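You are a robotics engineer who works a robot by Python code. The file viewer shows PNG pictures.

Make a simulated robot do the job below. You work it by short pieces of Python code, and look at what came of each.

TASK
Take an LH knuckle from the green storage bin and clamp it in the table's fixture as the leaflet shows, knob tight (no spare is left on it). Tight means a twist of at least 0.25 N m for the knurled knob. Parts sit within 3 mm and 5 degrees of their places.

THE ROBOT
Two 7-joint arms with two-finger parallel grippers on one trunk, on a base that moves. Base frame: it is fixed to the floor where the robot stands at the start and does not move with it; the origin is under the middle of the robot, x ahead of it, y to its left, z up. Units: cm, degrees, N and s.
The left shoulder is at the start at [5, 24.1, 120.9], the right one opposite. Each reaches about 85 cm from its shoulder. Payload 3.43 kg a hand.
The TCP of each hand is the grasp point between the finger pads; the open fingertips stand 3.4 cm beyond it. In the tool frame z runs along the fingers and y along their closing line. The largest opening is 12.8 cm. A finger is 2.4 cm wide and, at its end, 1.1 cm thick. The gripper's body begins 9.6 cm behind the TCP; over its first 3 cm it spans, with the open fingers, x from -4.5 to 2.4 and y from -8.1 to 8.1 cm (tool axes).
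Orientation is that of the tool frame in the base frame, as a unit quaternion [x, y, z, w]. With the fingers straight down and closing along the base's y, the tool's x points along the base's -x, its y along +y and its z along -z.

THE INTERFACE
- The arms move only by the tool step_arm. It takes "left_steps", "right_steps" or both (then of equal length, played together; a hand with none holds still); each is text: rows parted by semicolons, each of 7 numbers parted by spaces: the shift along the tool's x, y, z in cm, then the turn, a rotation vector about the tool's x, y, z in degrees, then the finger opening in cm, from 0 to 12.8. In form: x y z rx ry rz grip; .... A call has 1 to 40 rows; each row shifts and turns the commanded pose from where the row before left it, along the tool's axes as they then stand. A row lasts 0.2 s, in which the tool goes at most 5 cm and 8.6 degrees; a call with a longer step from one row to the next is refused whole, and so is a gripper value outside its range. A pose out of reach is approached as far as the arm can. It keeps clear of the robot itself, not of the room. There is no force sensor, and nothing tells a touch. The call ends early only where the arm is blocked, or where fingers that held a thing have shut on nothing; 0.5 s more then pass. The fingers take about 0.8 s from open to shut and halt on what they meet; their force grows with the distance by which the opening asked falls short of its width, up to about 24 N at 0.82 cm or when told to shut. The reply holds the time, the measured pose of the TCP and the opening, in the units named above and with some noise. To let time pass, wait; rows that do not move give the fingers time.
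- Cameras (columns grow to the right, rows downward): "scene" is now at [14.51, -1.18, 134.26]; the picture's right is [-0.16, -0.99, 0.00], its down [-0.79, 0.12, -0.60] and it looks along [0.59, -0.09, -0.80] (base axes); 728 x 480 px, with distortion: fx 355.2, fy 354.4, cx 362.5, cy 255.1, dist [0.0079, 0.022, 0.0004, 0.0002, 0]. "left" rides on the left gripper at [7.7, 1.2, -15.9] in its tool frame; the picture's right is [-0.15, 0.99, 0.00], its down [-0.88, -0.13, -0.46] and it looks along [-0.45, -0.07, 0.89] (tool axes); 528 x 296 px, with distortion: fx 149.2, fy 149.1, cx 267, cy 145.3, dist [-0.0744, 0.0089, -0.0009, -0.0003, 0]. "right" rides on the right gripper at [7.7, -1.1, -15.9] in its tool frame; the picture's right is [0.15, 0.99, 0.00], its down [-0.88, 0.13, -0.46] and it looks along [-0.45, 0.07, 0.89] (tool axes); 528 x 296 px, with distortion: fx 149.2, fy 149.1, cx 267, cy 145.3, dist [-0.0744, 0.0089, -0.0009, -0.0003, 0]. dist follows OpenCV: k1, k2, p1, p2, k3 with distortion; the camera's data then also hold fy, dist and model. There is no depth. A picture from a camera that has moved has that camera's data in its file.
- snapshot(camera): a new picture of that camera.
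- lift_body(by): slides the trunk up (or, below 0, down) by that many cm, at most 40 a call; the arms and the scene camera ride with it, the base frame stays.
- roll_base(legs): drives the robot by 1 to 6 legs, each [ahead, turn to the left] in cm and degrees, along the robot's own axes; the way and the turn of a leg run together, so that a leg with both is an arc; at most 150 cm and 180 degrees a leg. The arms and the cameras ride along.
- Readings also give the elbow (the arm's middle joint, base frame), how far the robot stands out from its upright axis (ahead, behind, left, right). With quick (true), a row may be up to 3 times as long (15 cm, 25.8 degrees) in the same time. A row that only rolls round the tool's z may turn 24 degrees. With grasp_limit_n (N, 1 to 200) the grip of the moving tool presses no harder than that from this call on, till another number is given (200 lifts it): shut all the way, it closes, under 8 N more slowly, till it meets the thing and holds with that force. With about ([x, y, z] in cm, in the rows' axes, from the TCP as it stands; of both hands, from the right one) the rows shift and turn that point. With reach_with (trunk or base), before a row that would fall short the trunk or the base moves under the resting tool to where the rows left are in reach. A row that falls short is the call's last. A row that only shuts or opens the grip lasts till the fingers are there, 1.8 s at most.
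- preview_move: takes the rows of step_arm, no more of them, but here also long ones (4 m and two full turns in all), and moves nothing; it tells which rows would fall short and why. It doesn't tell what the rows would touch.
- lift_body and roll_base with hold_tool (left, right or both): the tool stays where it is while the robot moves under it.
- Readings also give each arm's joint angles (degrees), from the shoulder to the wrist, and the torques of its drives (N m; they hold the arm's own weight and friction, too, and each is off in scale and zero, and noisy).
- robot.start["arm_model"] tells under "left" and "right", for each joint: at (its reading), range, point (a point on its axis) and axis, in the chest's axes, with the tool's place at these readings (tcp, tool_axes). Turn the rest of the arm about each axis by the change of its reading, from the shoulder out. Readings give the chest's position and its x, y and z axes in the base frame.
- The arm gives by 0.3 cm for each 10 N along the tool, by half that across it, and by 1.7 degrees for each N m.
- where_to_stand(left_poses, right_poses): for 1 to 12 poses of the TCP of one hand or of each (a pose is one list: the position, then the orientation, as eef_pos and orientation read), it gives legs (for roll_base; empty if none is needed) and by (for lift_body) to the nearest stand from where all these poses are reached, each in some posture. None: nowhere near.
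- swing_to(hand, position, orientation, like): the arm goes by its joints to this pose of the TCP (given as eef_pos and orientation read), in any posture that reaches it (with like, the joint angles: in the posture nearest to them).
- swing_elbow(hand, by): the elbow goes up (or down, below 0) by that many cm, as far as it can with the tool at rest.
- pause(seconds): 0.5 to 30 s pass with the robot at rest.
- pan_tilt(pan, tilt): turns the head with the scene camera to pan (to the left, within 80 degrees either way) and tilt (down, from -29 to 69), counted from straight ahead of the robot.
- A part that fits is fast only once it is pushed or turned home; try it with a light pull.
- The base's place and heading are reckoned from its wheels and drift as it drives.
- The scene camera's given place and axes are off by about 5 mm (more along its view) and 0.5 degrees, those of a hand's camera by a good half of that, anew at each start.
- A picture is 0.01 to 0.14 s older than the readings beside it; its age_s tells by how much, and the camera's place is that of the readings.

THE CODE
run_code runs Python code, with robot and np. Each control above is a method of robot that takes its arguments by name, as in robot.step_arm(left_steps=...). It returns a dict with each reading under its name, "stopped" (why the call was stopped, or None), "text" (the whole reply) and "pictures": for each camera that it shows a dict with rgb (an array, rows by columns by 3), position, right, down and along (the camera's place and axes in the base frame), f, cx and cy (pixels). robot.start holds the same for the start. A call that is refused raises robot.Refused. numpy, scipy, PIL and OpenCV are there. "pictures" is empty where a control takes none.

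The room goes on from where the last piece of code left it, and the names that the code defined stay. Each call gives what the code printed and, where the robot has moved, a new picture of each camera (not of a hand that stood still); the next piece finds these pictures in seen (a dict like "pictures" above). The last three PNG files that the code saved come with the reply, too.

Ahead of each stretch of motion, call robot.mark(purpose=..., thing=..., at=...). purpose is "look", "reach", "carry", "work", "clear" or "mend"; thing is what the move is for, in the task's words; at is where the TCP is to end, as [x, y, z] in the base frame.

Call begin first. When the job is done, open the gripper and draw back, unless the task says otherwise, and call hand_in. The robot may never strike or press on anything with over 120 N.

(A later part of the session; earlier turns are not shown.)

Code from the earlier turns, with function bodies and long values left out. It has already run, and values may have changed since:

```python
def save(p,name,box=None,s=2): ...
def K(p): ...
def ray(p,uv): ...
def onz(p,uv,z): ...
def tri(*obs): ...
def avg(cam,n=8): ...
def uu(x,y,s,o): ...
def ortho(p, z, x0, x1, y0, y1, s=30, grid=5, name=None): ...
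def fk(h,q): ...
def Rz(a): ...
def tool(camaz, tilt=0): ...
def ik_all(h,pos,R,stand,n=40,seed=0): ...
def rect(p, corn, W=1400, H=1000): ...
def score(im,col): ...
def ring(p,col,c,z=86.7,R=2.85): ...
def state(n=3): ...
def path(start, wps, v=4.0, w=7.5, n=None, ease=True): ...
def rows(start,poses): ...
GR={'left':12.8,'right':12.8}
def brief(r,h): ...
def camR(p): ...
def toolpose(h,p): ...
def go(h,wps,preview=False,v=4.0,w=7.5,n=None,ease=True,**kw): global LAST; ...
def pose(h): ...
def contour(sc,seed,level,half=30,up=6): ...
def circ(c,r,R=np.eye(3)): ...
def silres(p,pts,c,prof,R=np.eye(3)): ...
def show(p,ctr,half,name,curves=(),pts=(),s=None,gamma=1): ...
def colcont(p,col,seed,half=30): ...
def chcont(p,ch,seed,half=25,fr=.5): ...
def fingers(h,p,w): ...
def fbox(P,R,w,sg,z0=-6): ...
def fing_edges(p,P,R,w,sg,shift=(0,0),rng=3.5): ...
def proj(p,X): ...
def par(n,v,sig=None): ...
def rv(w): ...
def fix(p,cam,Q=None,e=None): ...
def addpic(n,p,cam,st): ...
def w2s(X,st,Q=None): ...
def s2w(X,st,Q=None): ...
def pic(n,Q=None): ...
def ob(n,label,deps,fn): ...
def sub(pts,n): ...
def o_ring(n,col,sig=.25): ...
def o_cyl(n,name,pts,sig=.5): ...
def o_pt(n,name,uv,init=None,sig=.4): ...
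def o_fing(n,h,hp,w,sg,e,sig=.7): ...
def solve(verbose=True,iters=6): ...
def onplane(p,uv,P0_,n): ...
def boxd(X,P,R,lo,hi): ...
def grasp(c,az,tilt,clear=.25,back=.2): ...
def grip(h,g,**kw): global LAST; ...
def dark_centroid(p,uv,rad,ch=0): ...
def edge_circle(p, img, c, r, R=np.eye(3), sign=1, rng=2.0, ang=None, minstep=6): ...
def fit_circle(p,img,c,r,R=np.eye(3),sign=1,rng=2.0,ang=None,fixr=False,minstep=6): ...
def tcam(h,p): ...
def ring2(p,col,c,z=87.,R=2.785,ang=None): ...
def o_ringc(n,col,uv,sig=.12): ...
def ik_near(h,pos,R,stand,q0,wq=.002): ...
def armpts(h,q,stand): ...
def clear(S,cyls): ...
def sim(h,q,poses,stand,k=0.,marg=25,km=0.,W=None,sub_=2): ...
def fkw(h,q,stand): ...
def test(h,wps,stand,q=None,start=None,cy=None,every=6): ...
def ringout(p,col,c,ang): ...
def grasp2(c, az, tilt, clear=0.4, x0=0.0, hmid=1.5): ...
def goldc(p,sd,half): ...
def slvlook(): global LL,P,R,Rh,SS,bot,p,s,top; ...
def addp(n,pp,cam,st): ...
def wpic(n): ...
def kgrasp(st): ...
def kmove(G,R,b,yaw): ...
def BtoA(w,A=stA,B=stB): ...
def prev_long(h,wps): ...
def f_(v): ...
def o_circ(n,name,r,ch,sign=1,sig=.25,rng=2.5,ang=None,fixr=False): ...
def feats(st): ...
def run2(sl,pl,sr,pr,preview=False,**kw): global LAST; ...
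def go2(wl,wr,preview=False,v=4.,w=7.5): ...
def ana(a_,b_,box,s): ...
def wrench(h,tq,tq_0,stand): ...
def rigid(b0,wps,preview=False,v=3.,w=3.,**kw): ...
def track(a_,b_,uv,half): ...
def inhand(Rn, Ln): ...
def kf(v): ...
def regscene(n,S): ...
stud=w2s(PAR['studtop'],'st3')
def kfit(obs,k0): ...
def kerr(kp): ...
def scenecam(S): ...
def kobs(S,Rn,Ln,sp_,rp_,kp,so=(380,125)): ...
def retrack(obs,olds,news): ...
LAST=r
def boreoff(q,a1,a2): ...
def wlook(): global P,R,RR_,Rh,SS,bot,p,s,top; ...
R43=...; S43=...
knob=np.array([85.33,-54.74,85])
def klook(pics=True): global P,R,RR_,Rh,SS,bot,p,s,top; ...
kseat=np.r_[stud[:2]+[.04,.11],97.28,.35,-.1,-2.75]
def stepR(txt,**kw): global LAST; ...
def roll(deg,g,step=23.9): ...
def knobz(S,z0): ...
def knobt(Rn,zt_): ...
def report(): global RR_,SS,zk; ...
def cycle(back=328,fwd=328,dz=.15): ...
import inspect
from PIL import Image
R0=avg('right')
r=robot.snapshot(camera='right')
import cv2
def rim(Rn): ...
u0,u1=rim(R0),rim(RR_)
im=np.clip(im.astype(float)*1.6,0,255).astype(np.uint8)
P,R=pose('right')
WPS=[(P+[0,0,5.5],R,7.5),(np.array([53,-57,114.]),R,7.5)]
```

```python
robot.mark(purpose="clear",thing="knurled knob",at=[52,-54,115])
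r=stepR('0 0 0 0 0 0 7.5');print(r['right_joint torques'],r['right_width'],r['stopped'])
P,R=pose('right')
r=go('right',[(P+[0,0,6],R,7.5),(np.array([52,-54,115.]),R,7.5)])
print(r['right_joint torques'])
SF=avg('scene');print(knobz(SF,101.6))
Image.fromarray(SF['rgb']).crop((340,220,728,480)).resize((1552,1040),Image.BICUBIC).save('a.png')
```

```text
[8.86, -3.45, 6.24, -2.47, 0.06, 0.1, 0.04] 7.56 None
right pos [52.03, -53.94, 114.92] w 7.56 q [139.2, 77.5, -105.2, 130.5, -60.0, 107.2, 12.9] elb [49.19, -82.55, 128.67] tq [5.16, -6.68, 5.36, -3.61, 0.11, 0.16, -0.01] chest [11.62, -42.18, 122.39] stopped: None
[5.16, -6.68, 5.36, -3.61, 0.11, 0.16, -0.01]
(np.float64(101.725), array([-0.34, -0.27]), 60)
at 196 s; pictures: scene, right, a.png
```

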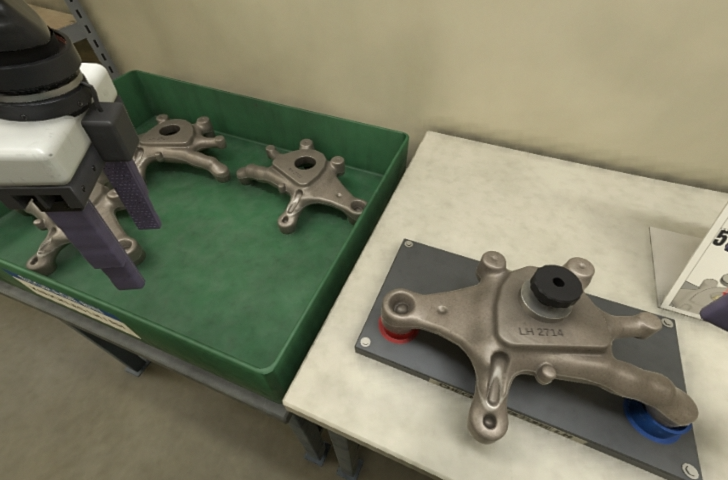

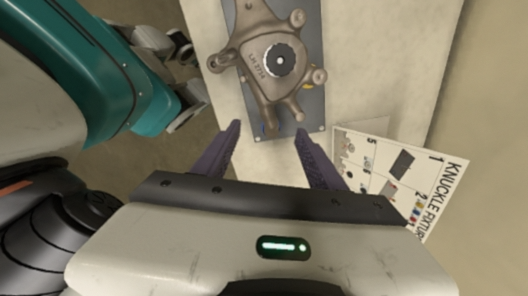

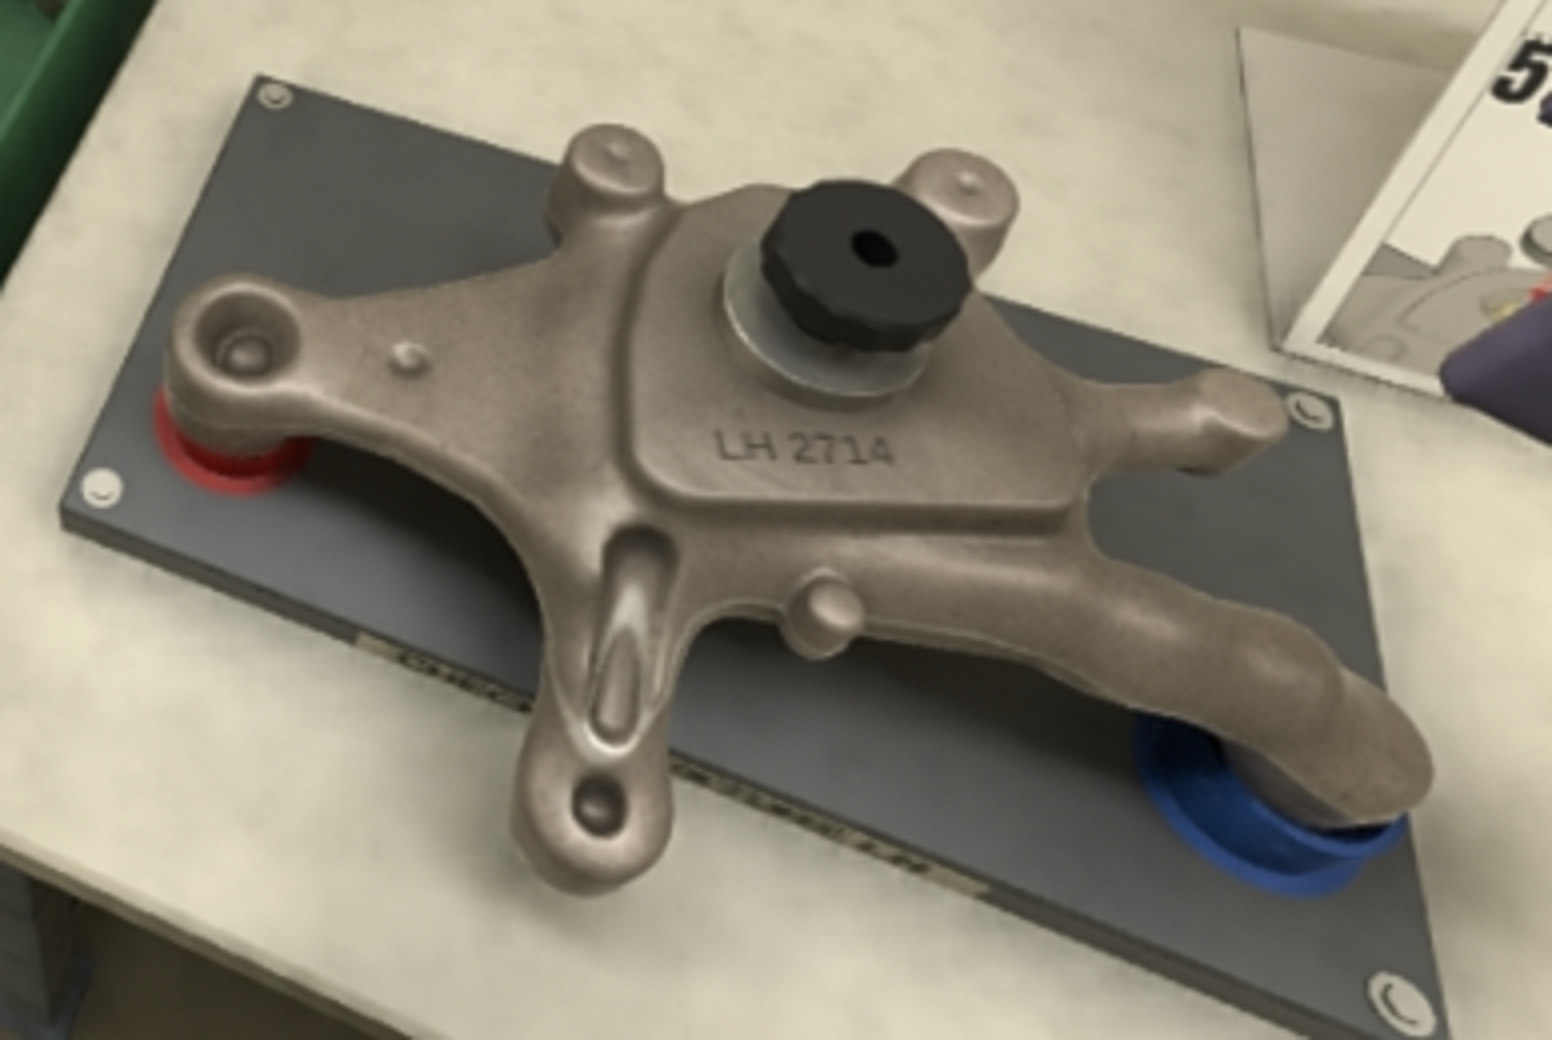

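```python
RF=avg('right');LF=avg('left')
s=fix(SF,'scene');q=fix(RF,'right')
show(s,(540,350),170,'a.png',kf(kseat))
show(q,(275,65),75,'b.png',kf(kseat))
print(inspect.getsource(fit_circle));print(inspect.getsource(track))
for c,h_ in(((489,418),12),((402,305),12),((546,374),10),((492,262),10),((583,264),7),((685,405),10),((365,342),6),((408,244),6),((690,470),7),((667,323),5)):
    print(c,np.round(track(S43,SF,c,h_)[0],2))
names=[k for k,v in globals().items() if isinstance(v,dict) and 'rgb' in v]
print(names)
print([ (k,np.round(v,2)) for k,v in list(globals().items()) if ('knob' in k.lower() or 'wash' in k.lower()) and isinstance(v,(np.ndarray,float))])
```

```text
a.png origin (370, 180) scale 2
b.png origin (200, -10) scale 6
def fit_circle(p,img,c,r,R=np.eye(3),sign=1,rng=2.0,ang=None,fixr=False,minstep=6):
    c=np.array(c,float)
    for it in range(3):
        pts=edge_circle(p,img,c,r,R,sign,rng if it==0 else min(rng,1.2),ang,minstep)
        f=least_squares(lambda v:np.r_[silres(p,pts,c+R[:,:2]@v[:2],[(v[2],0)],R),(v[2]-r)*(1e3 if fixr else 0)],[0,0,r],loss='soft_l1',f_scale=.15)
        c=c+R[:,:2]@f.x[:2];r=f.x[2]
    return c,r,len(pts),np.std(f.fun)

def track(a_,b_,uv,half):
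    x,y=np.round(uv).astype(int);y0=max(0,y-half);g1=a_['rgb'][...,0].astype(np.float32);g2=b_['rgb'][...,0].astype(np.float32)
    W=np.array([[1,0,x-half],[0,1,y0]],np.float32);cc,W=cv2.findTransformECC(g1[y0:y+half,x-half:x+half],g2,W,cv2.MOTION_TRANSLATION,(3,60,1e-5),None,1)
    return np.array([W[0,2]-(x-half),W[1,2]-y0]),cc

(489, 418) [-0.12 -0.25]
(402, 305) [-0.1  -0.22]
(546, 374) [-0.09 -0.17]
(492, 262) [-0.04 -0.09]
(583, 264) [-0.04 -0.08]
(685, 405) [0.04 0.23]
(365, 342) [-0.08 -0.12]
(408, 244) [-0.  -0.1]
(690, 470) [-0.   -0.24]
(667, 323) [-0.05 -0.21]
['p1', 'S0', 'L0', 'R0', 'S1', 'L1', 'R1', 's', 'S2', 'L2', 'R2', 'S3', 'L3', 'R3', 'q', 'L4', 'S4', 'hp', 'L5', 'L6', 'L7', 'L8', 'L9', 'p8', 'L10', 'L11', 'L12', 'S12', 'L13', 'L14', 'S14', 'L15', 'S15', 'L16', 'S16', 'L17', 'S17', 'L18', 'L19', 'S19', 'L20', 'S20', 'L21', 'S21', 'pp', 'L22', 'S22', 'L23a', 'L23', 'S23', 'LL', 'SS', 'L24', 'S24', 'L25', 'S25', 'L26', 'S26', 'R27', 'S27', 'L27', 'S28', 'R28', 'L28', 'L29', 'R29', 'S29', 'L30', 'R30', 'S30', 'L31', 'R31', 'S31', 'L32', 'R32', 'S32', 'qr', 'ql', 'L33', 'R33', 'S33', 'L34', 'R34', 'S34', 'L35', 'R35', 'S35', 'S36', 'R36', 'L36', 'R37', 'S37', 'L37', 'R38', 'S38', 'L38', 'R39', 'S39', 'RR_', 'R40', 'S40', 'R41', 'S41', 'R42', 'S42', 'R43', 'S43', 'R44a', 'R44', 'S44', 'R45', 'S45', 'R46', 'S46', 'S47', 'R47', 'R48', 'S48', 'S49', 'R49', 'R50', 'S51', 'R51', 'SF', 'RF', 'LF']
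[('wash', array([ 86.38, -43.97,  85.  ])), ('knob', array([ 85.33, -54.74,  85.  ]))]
at 196 s; pictures: a.png, b.png
```

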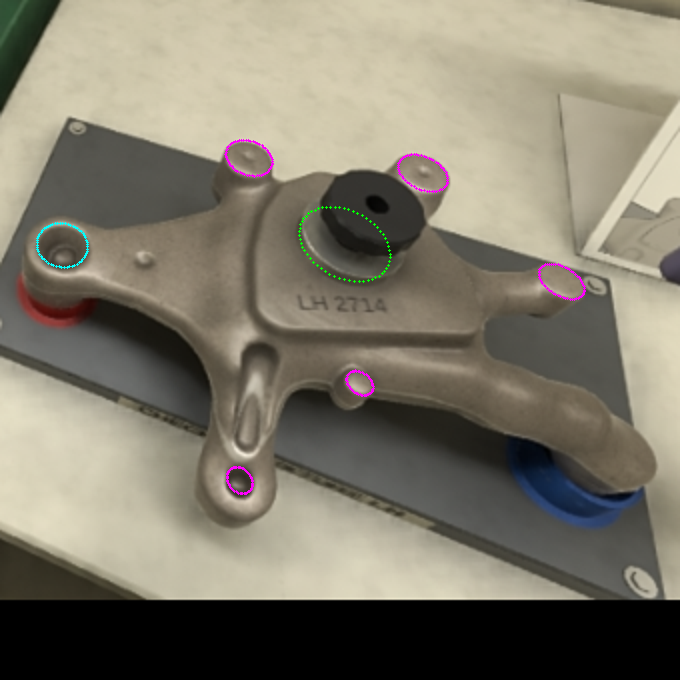

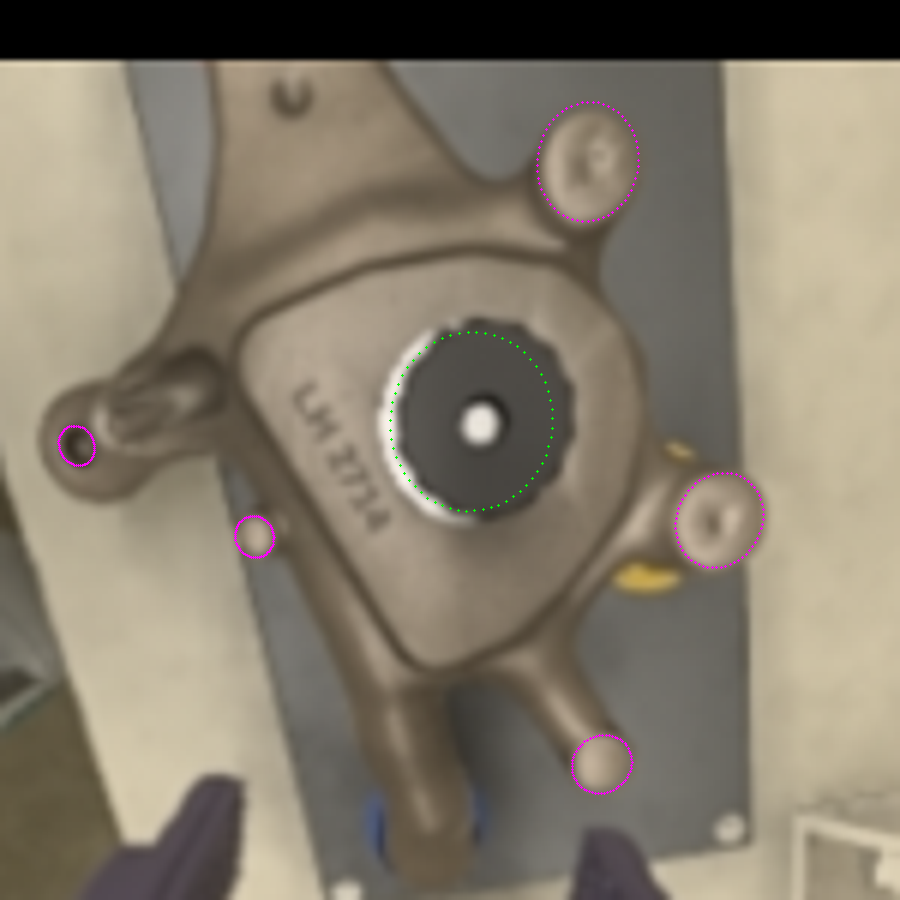

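```python
ims=[]
for n in ('S41','S42','S43','S44','S45','S46','S47','S48','S49','S51','S0','SF'):
    p=globals()[n]
    im=np.array(Image.fromarray((255*(p['rgb']/255.)**.65).astype(np.uint8)).crop((505,235,605,335)).resize((400,400),Image.BICUBIC))
    cv2.putText(im,n,(5,20),0,.7,(255,0,0),2);ims.append(im)
Image.fromarray(np.vstack([np.hstack(ims[i:i+4]) for i in (0,4,8)])).save('a.png')
l=fix(LF,'left');uv=proj(l,[*stud[:2],99.5])[0];print(uv)
Image.fromarray(LF['rgb']).resize((1056,592),Image.BICUBIC).save('b.png')
# where was the knob seen best, lying on the table
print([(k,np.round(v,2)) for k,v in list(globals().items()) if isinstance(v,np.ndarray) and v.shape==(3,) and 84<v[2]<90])
```

```text
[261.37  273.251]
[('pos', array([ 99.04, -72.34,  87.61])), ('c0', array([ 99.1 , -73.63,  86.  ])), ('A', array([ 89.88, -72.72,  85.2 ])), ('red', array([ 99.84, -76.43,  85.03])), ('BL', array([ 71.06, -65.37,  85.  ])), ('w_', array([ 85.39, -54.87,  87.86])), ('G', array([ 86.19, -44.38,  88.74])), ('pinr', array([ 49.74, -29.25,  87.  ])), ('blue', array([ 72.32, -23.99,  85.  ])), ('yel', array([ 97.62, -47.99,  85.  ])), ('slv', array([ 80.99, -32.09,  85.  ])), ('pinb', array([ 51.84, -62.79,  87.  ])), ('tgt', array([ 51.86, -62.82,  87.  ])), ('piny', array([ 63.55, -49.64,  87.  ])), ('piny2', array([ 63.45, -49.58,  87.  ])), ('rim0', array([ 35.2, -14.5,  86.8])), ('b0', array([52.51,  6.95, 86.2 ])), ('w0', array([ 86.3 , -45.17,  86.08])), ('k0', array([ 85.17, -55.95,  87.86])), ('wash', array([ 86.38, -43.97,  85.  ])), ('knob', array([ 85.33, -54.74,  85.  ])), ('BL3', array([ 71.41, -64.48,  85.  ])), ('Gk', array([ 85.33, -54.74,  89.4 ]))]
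at 196 s; pictures: a.png, b.png
```

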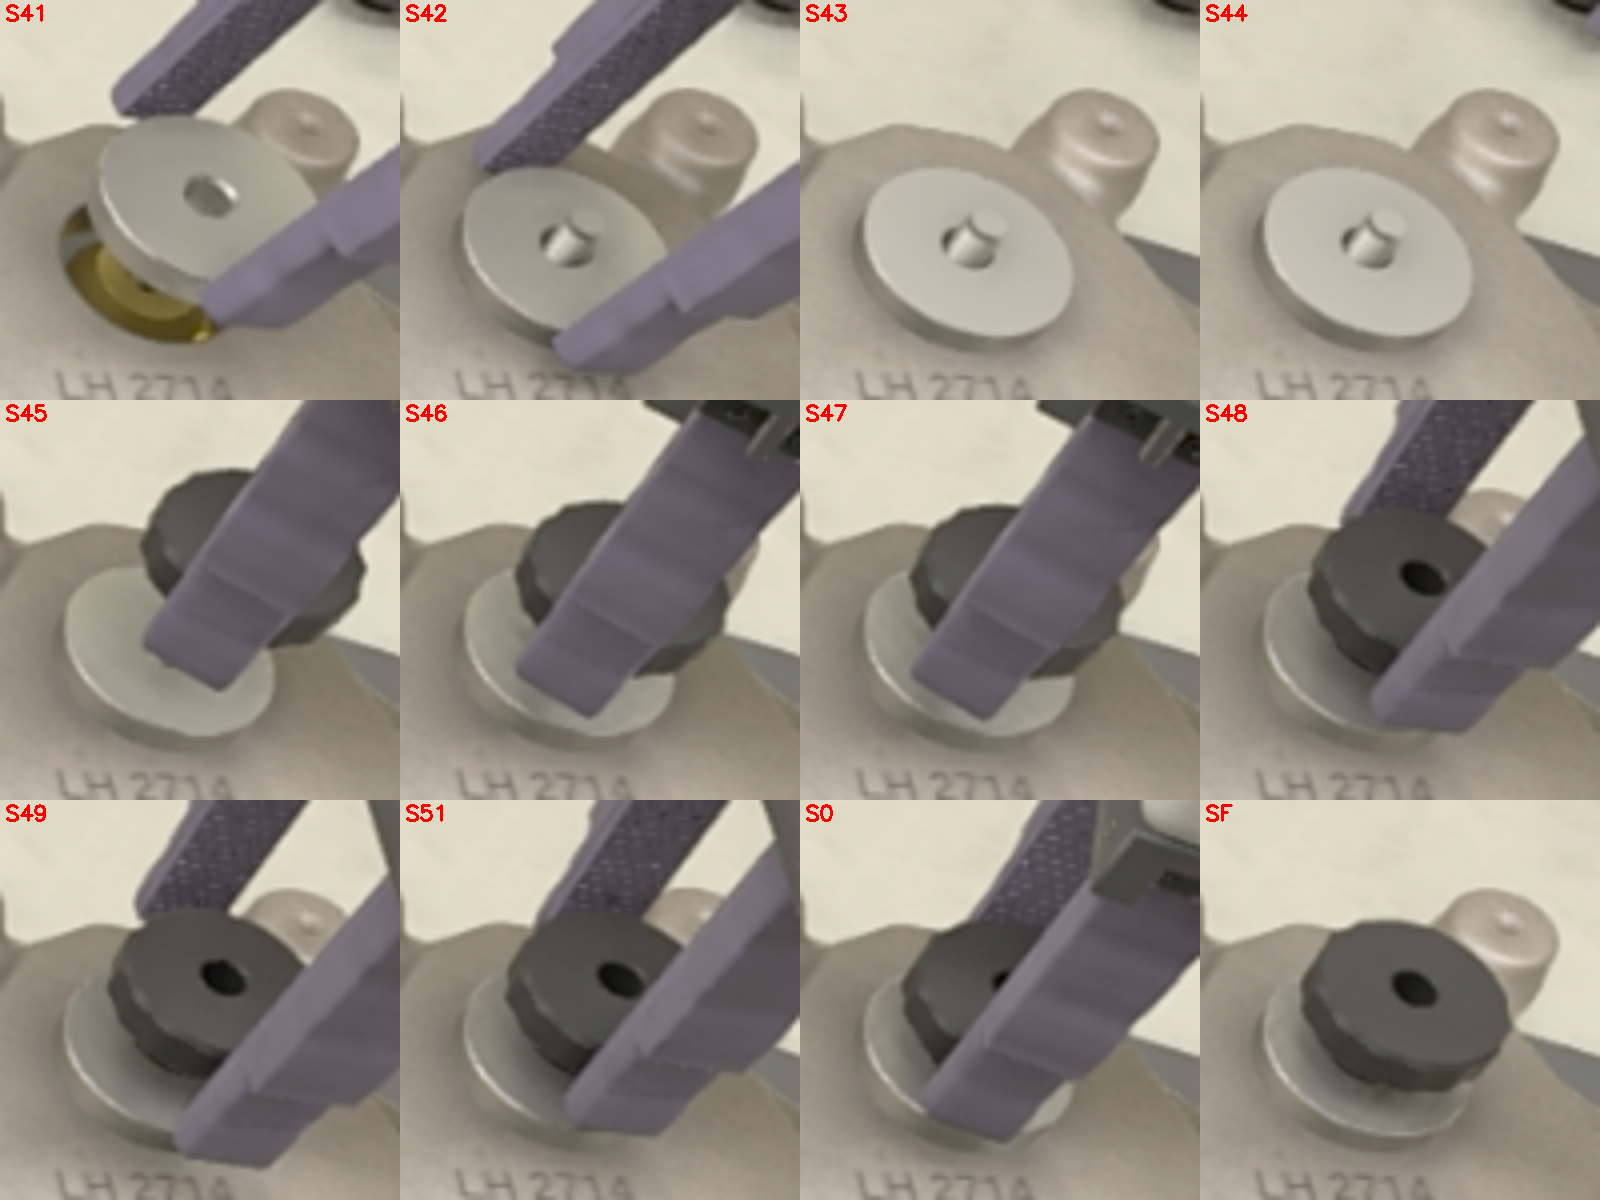

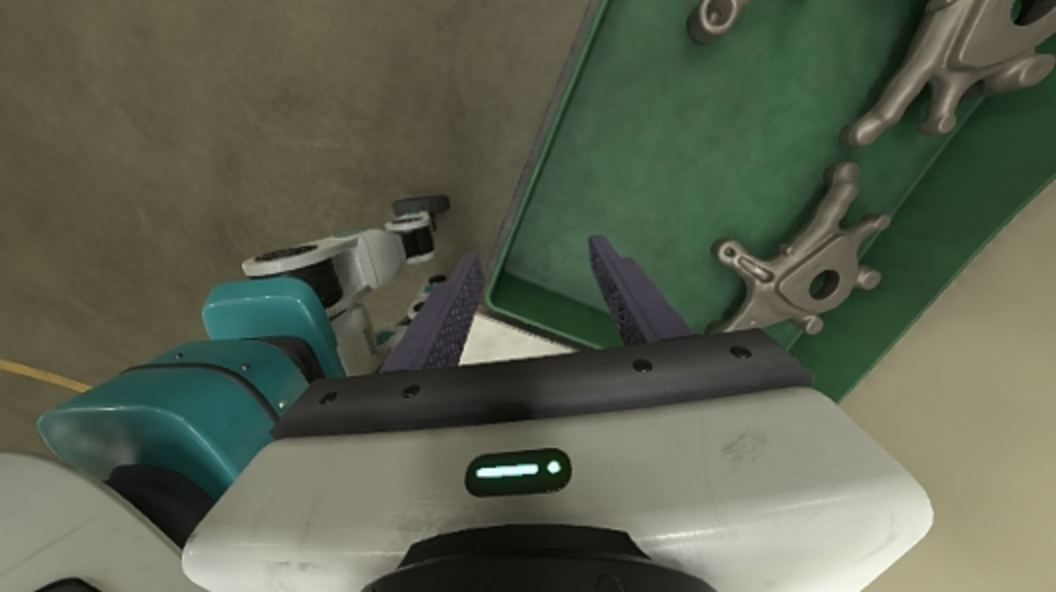

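```python
ref=fix(S43,'scene')
def rayof(p,X): 
    d=np.array(X)-p['position'];return p['position'],d/np.linalg.norm(d)
def tri2(rs):
    A=sum(np.eye(3)-np.outer(d,d) for o,d in rs);b=sum((np.eye(3)-np.outer(d,d))@o for o,d in rs);X=np.linalg.solve(A,b)
    return X.round(2),[round(np.linalg.norm(np.cross(X-o,d)),2) for o,d in rs]
ims=[]
for n in ('S39','S40','S41','S42','S43'):
    p=fix(globals()[n],'scene');c=[*knob[:2],88.15];uv=proj(p,c)[0]
    try:
        f=fit_circle(p,p['rgb'][...,1],c,.6,rng=3,minstep=2);print(n,f)
        ims.append(show(p,uv+[0,8],32,None,[circ(f[0],.6),circ(f[0],2.7),circ(f[0]-[0,0,3.15],1.5)],s=8,gamma=.6))
    except Exception as e: print(n,e)
Image.fromarray(np.hstack(ims[-3:])).save('a.png')
# knob on table: scene + hand
q=fix(R43,'right');f1=fit_circle(ref,ref['rgb'][...,1],[*knob[:2],88.15],.6,rng=3,minstep=2)
f2=fit_circle(q,q['rgb'][...,1],[*knob[:2],88.15],2.68,rng=2,minstep=8);print(f2)
print('table knob top',tri2([rayof(ref,f1[0]),rayof(q,f2[0])]))
show(q,proj(q,f2[0])[0],30,'b.png',[circ(f2[0],f2[1]),circ(f2[0],.6)],gamma=.6)
# final knob: scene+hand
s=fix(SF,'scene');q=fix(RF,'right')
f1=fit_circle(s,s['rgb'][...,1],[*stud[:2],101.7],.6,rng=3,minstep=2);f2=fit_circle(q,q['rgb'][...,0],[*stud[:2],101.7],2.68,rng=2,minstep=8);print(f1,f2)
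print('final knob top',tri2([rayof(s,f1[0]),rayof(q,f2[0])]))
show(ref,(548,296),36,'c.png',[circ(np.array([*stud[:2],98.45]),3.0),circ(np.array([*stud[:2],98.45]),.75),circ(np.array([*stud[:2],99.96]),.55)])
```

```text
S39 (array([ 85.369, -54.831,  88.15 ]), np.float64(0.5938637933539566), 60, np.float64(0.10160119460098208))
S40 (array([ 85.358, -54.808,  88.15 ]), np.float64(0.5892817003278022), 60, np.float64(0.11546926819026761))
S41 (array([ 85.352, -54.818,  88.15 ]), np.float64(0.588465431765431), 60, np.float64(0.11842334925997519))
S42 (array([ 85.575, -54.754,  88.15 ]), np.float64(0.777574916034369), 34, np.float64(0.36955638154232506))
S43 (array([ 85.369, -54.834,  88.15 ]), np.float64(0.596004259803512), 60, np.float64(0.1560808420279962))
(array([ 85.211, -54.581,  88.15 ]), np.float64(2.6313189708924742), 60, np.float64(0.37426947593448523))
table knob top (array([ 85.17, -54.66,  88.29]), [np.float64(0.11), np.float64(0.11)])
b.png origin (237, 93) scale 15
(array([ 55.261, -44.906, 101.7  ]), np.float64(0.6247307409560919), 60, np.float64(0.1455046337588651)) (array([ 55.398, -44.987, 101.7  ]), np.float64(2.5803999707465253), 60, np.float64(0.26036909645133305))
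final knob top (array([ 55.42, -44.97, 101.52]), [np.float64(0.01), np.float64(0.01)])
c.png origin (512, 260) scale 12
at 196 s; pictures: a.png, b.png, c.png
```

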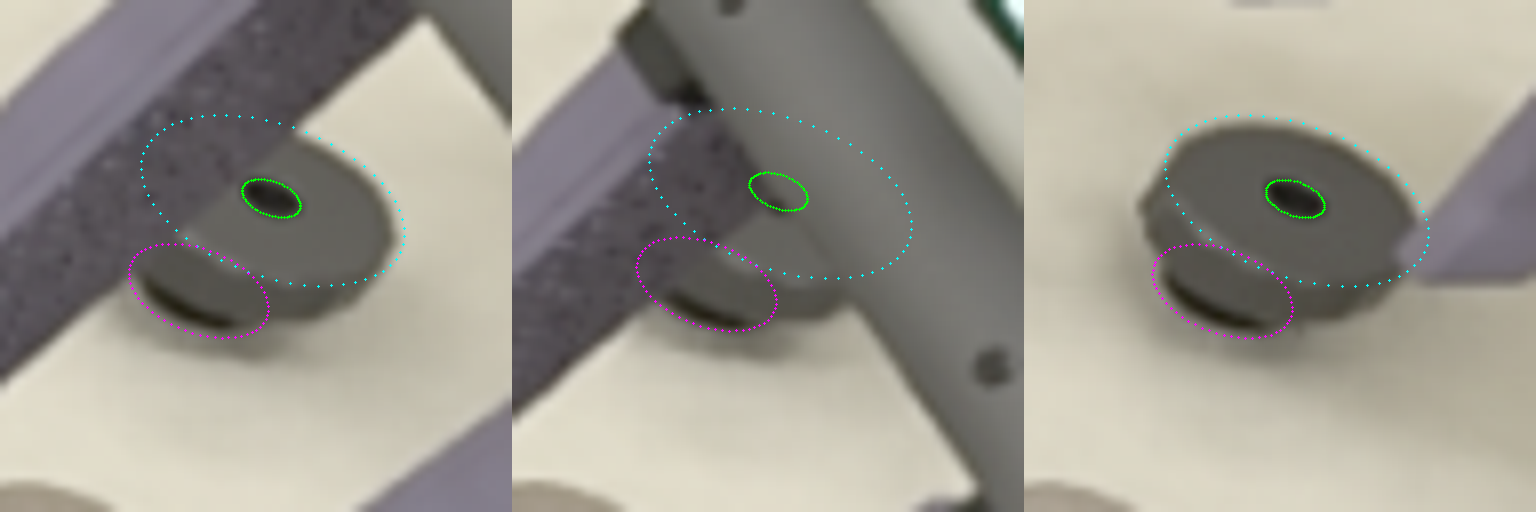

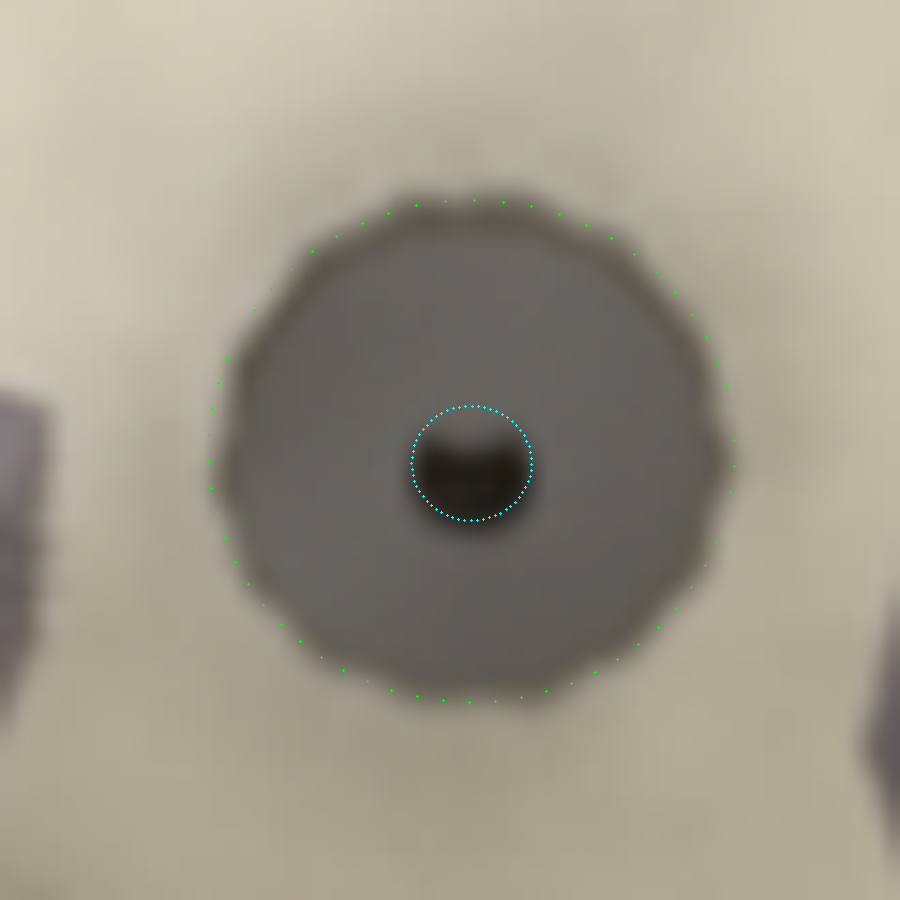

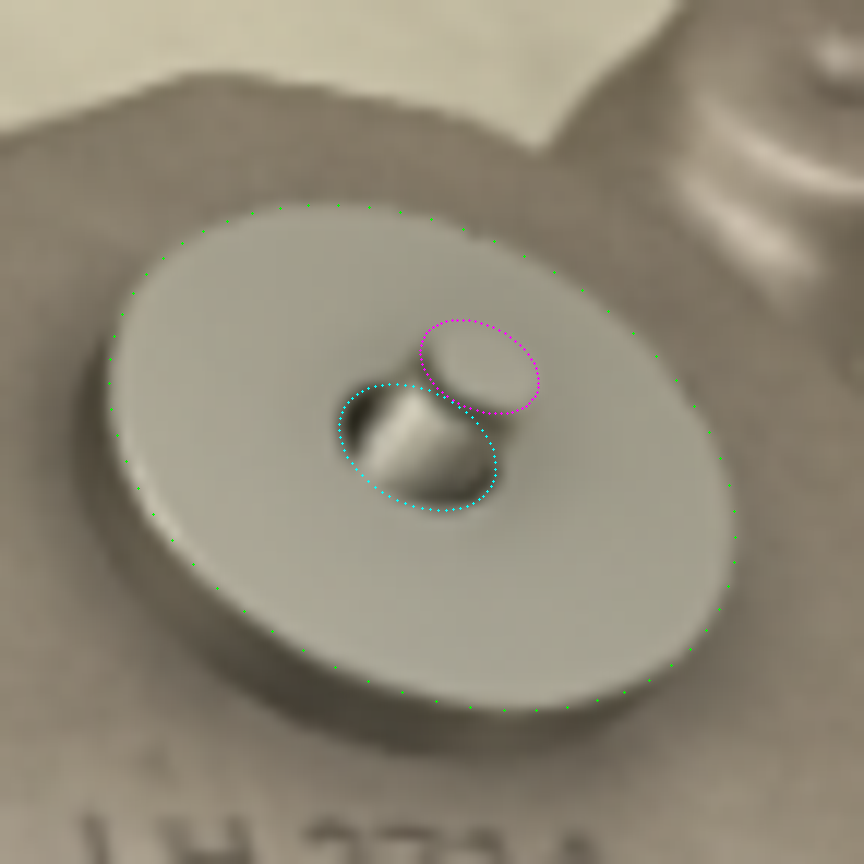

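Request:
hand_in()

```text
Handed in.
```

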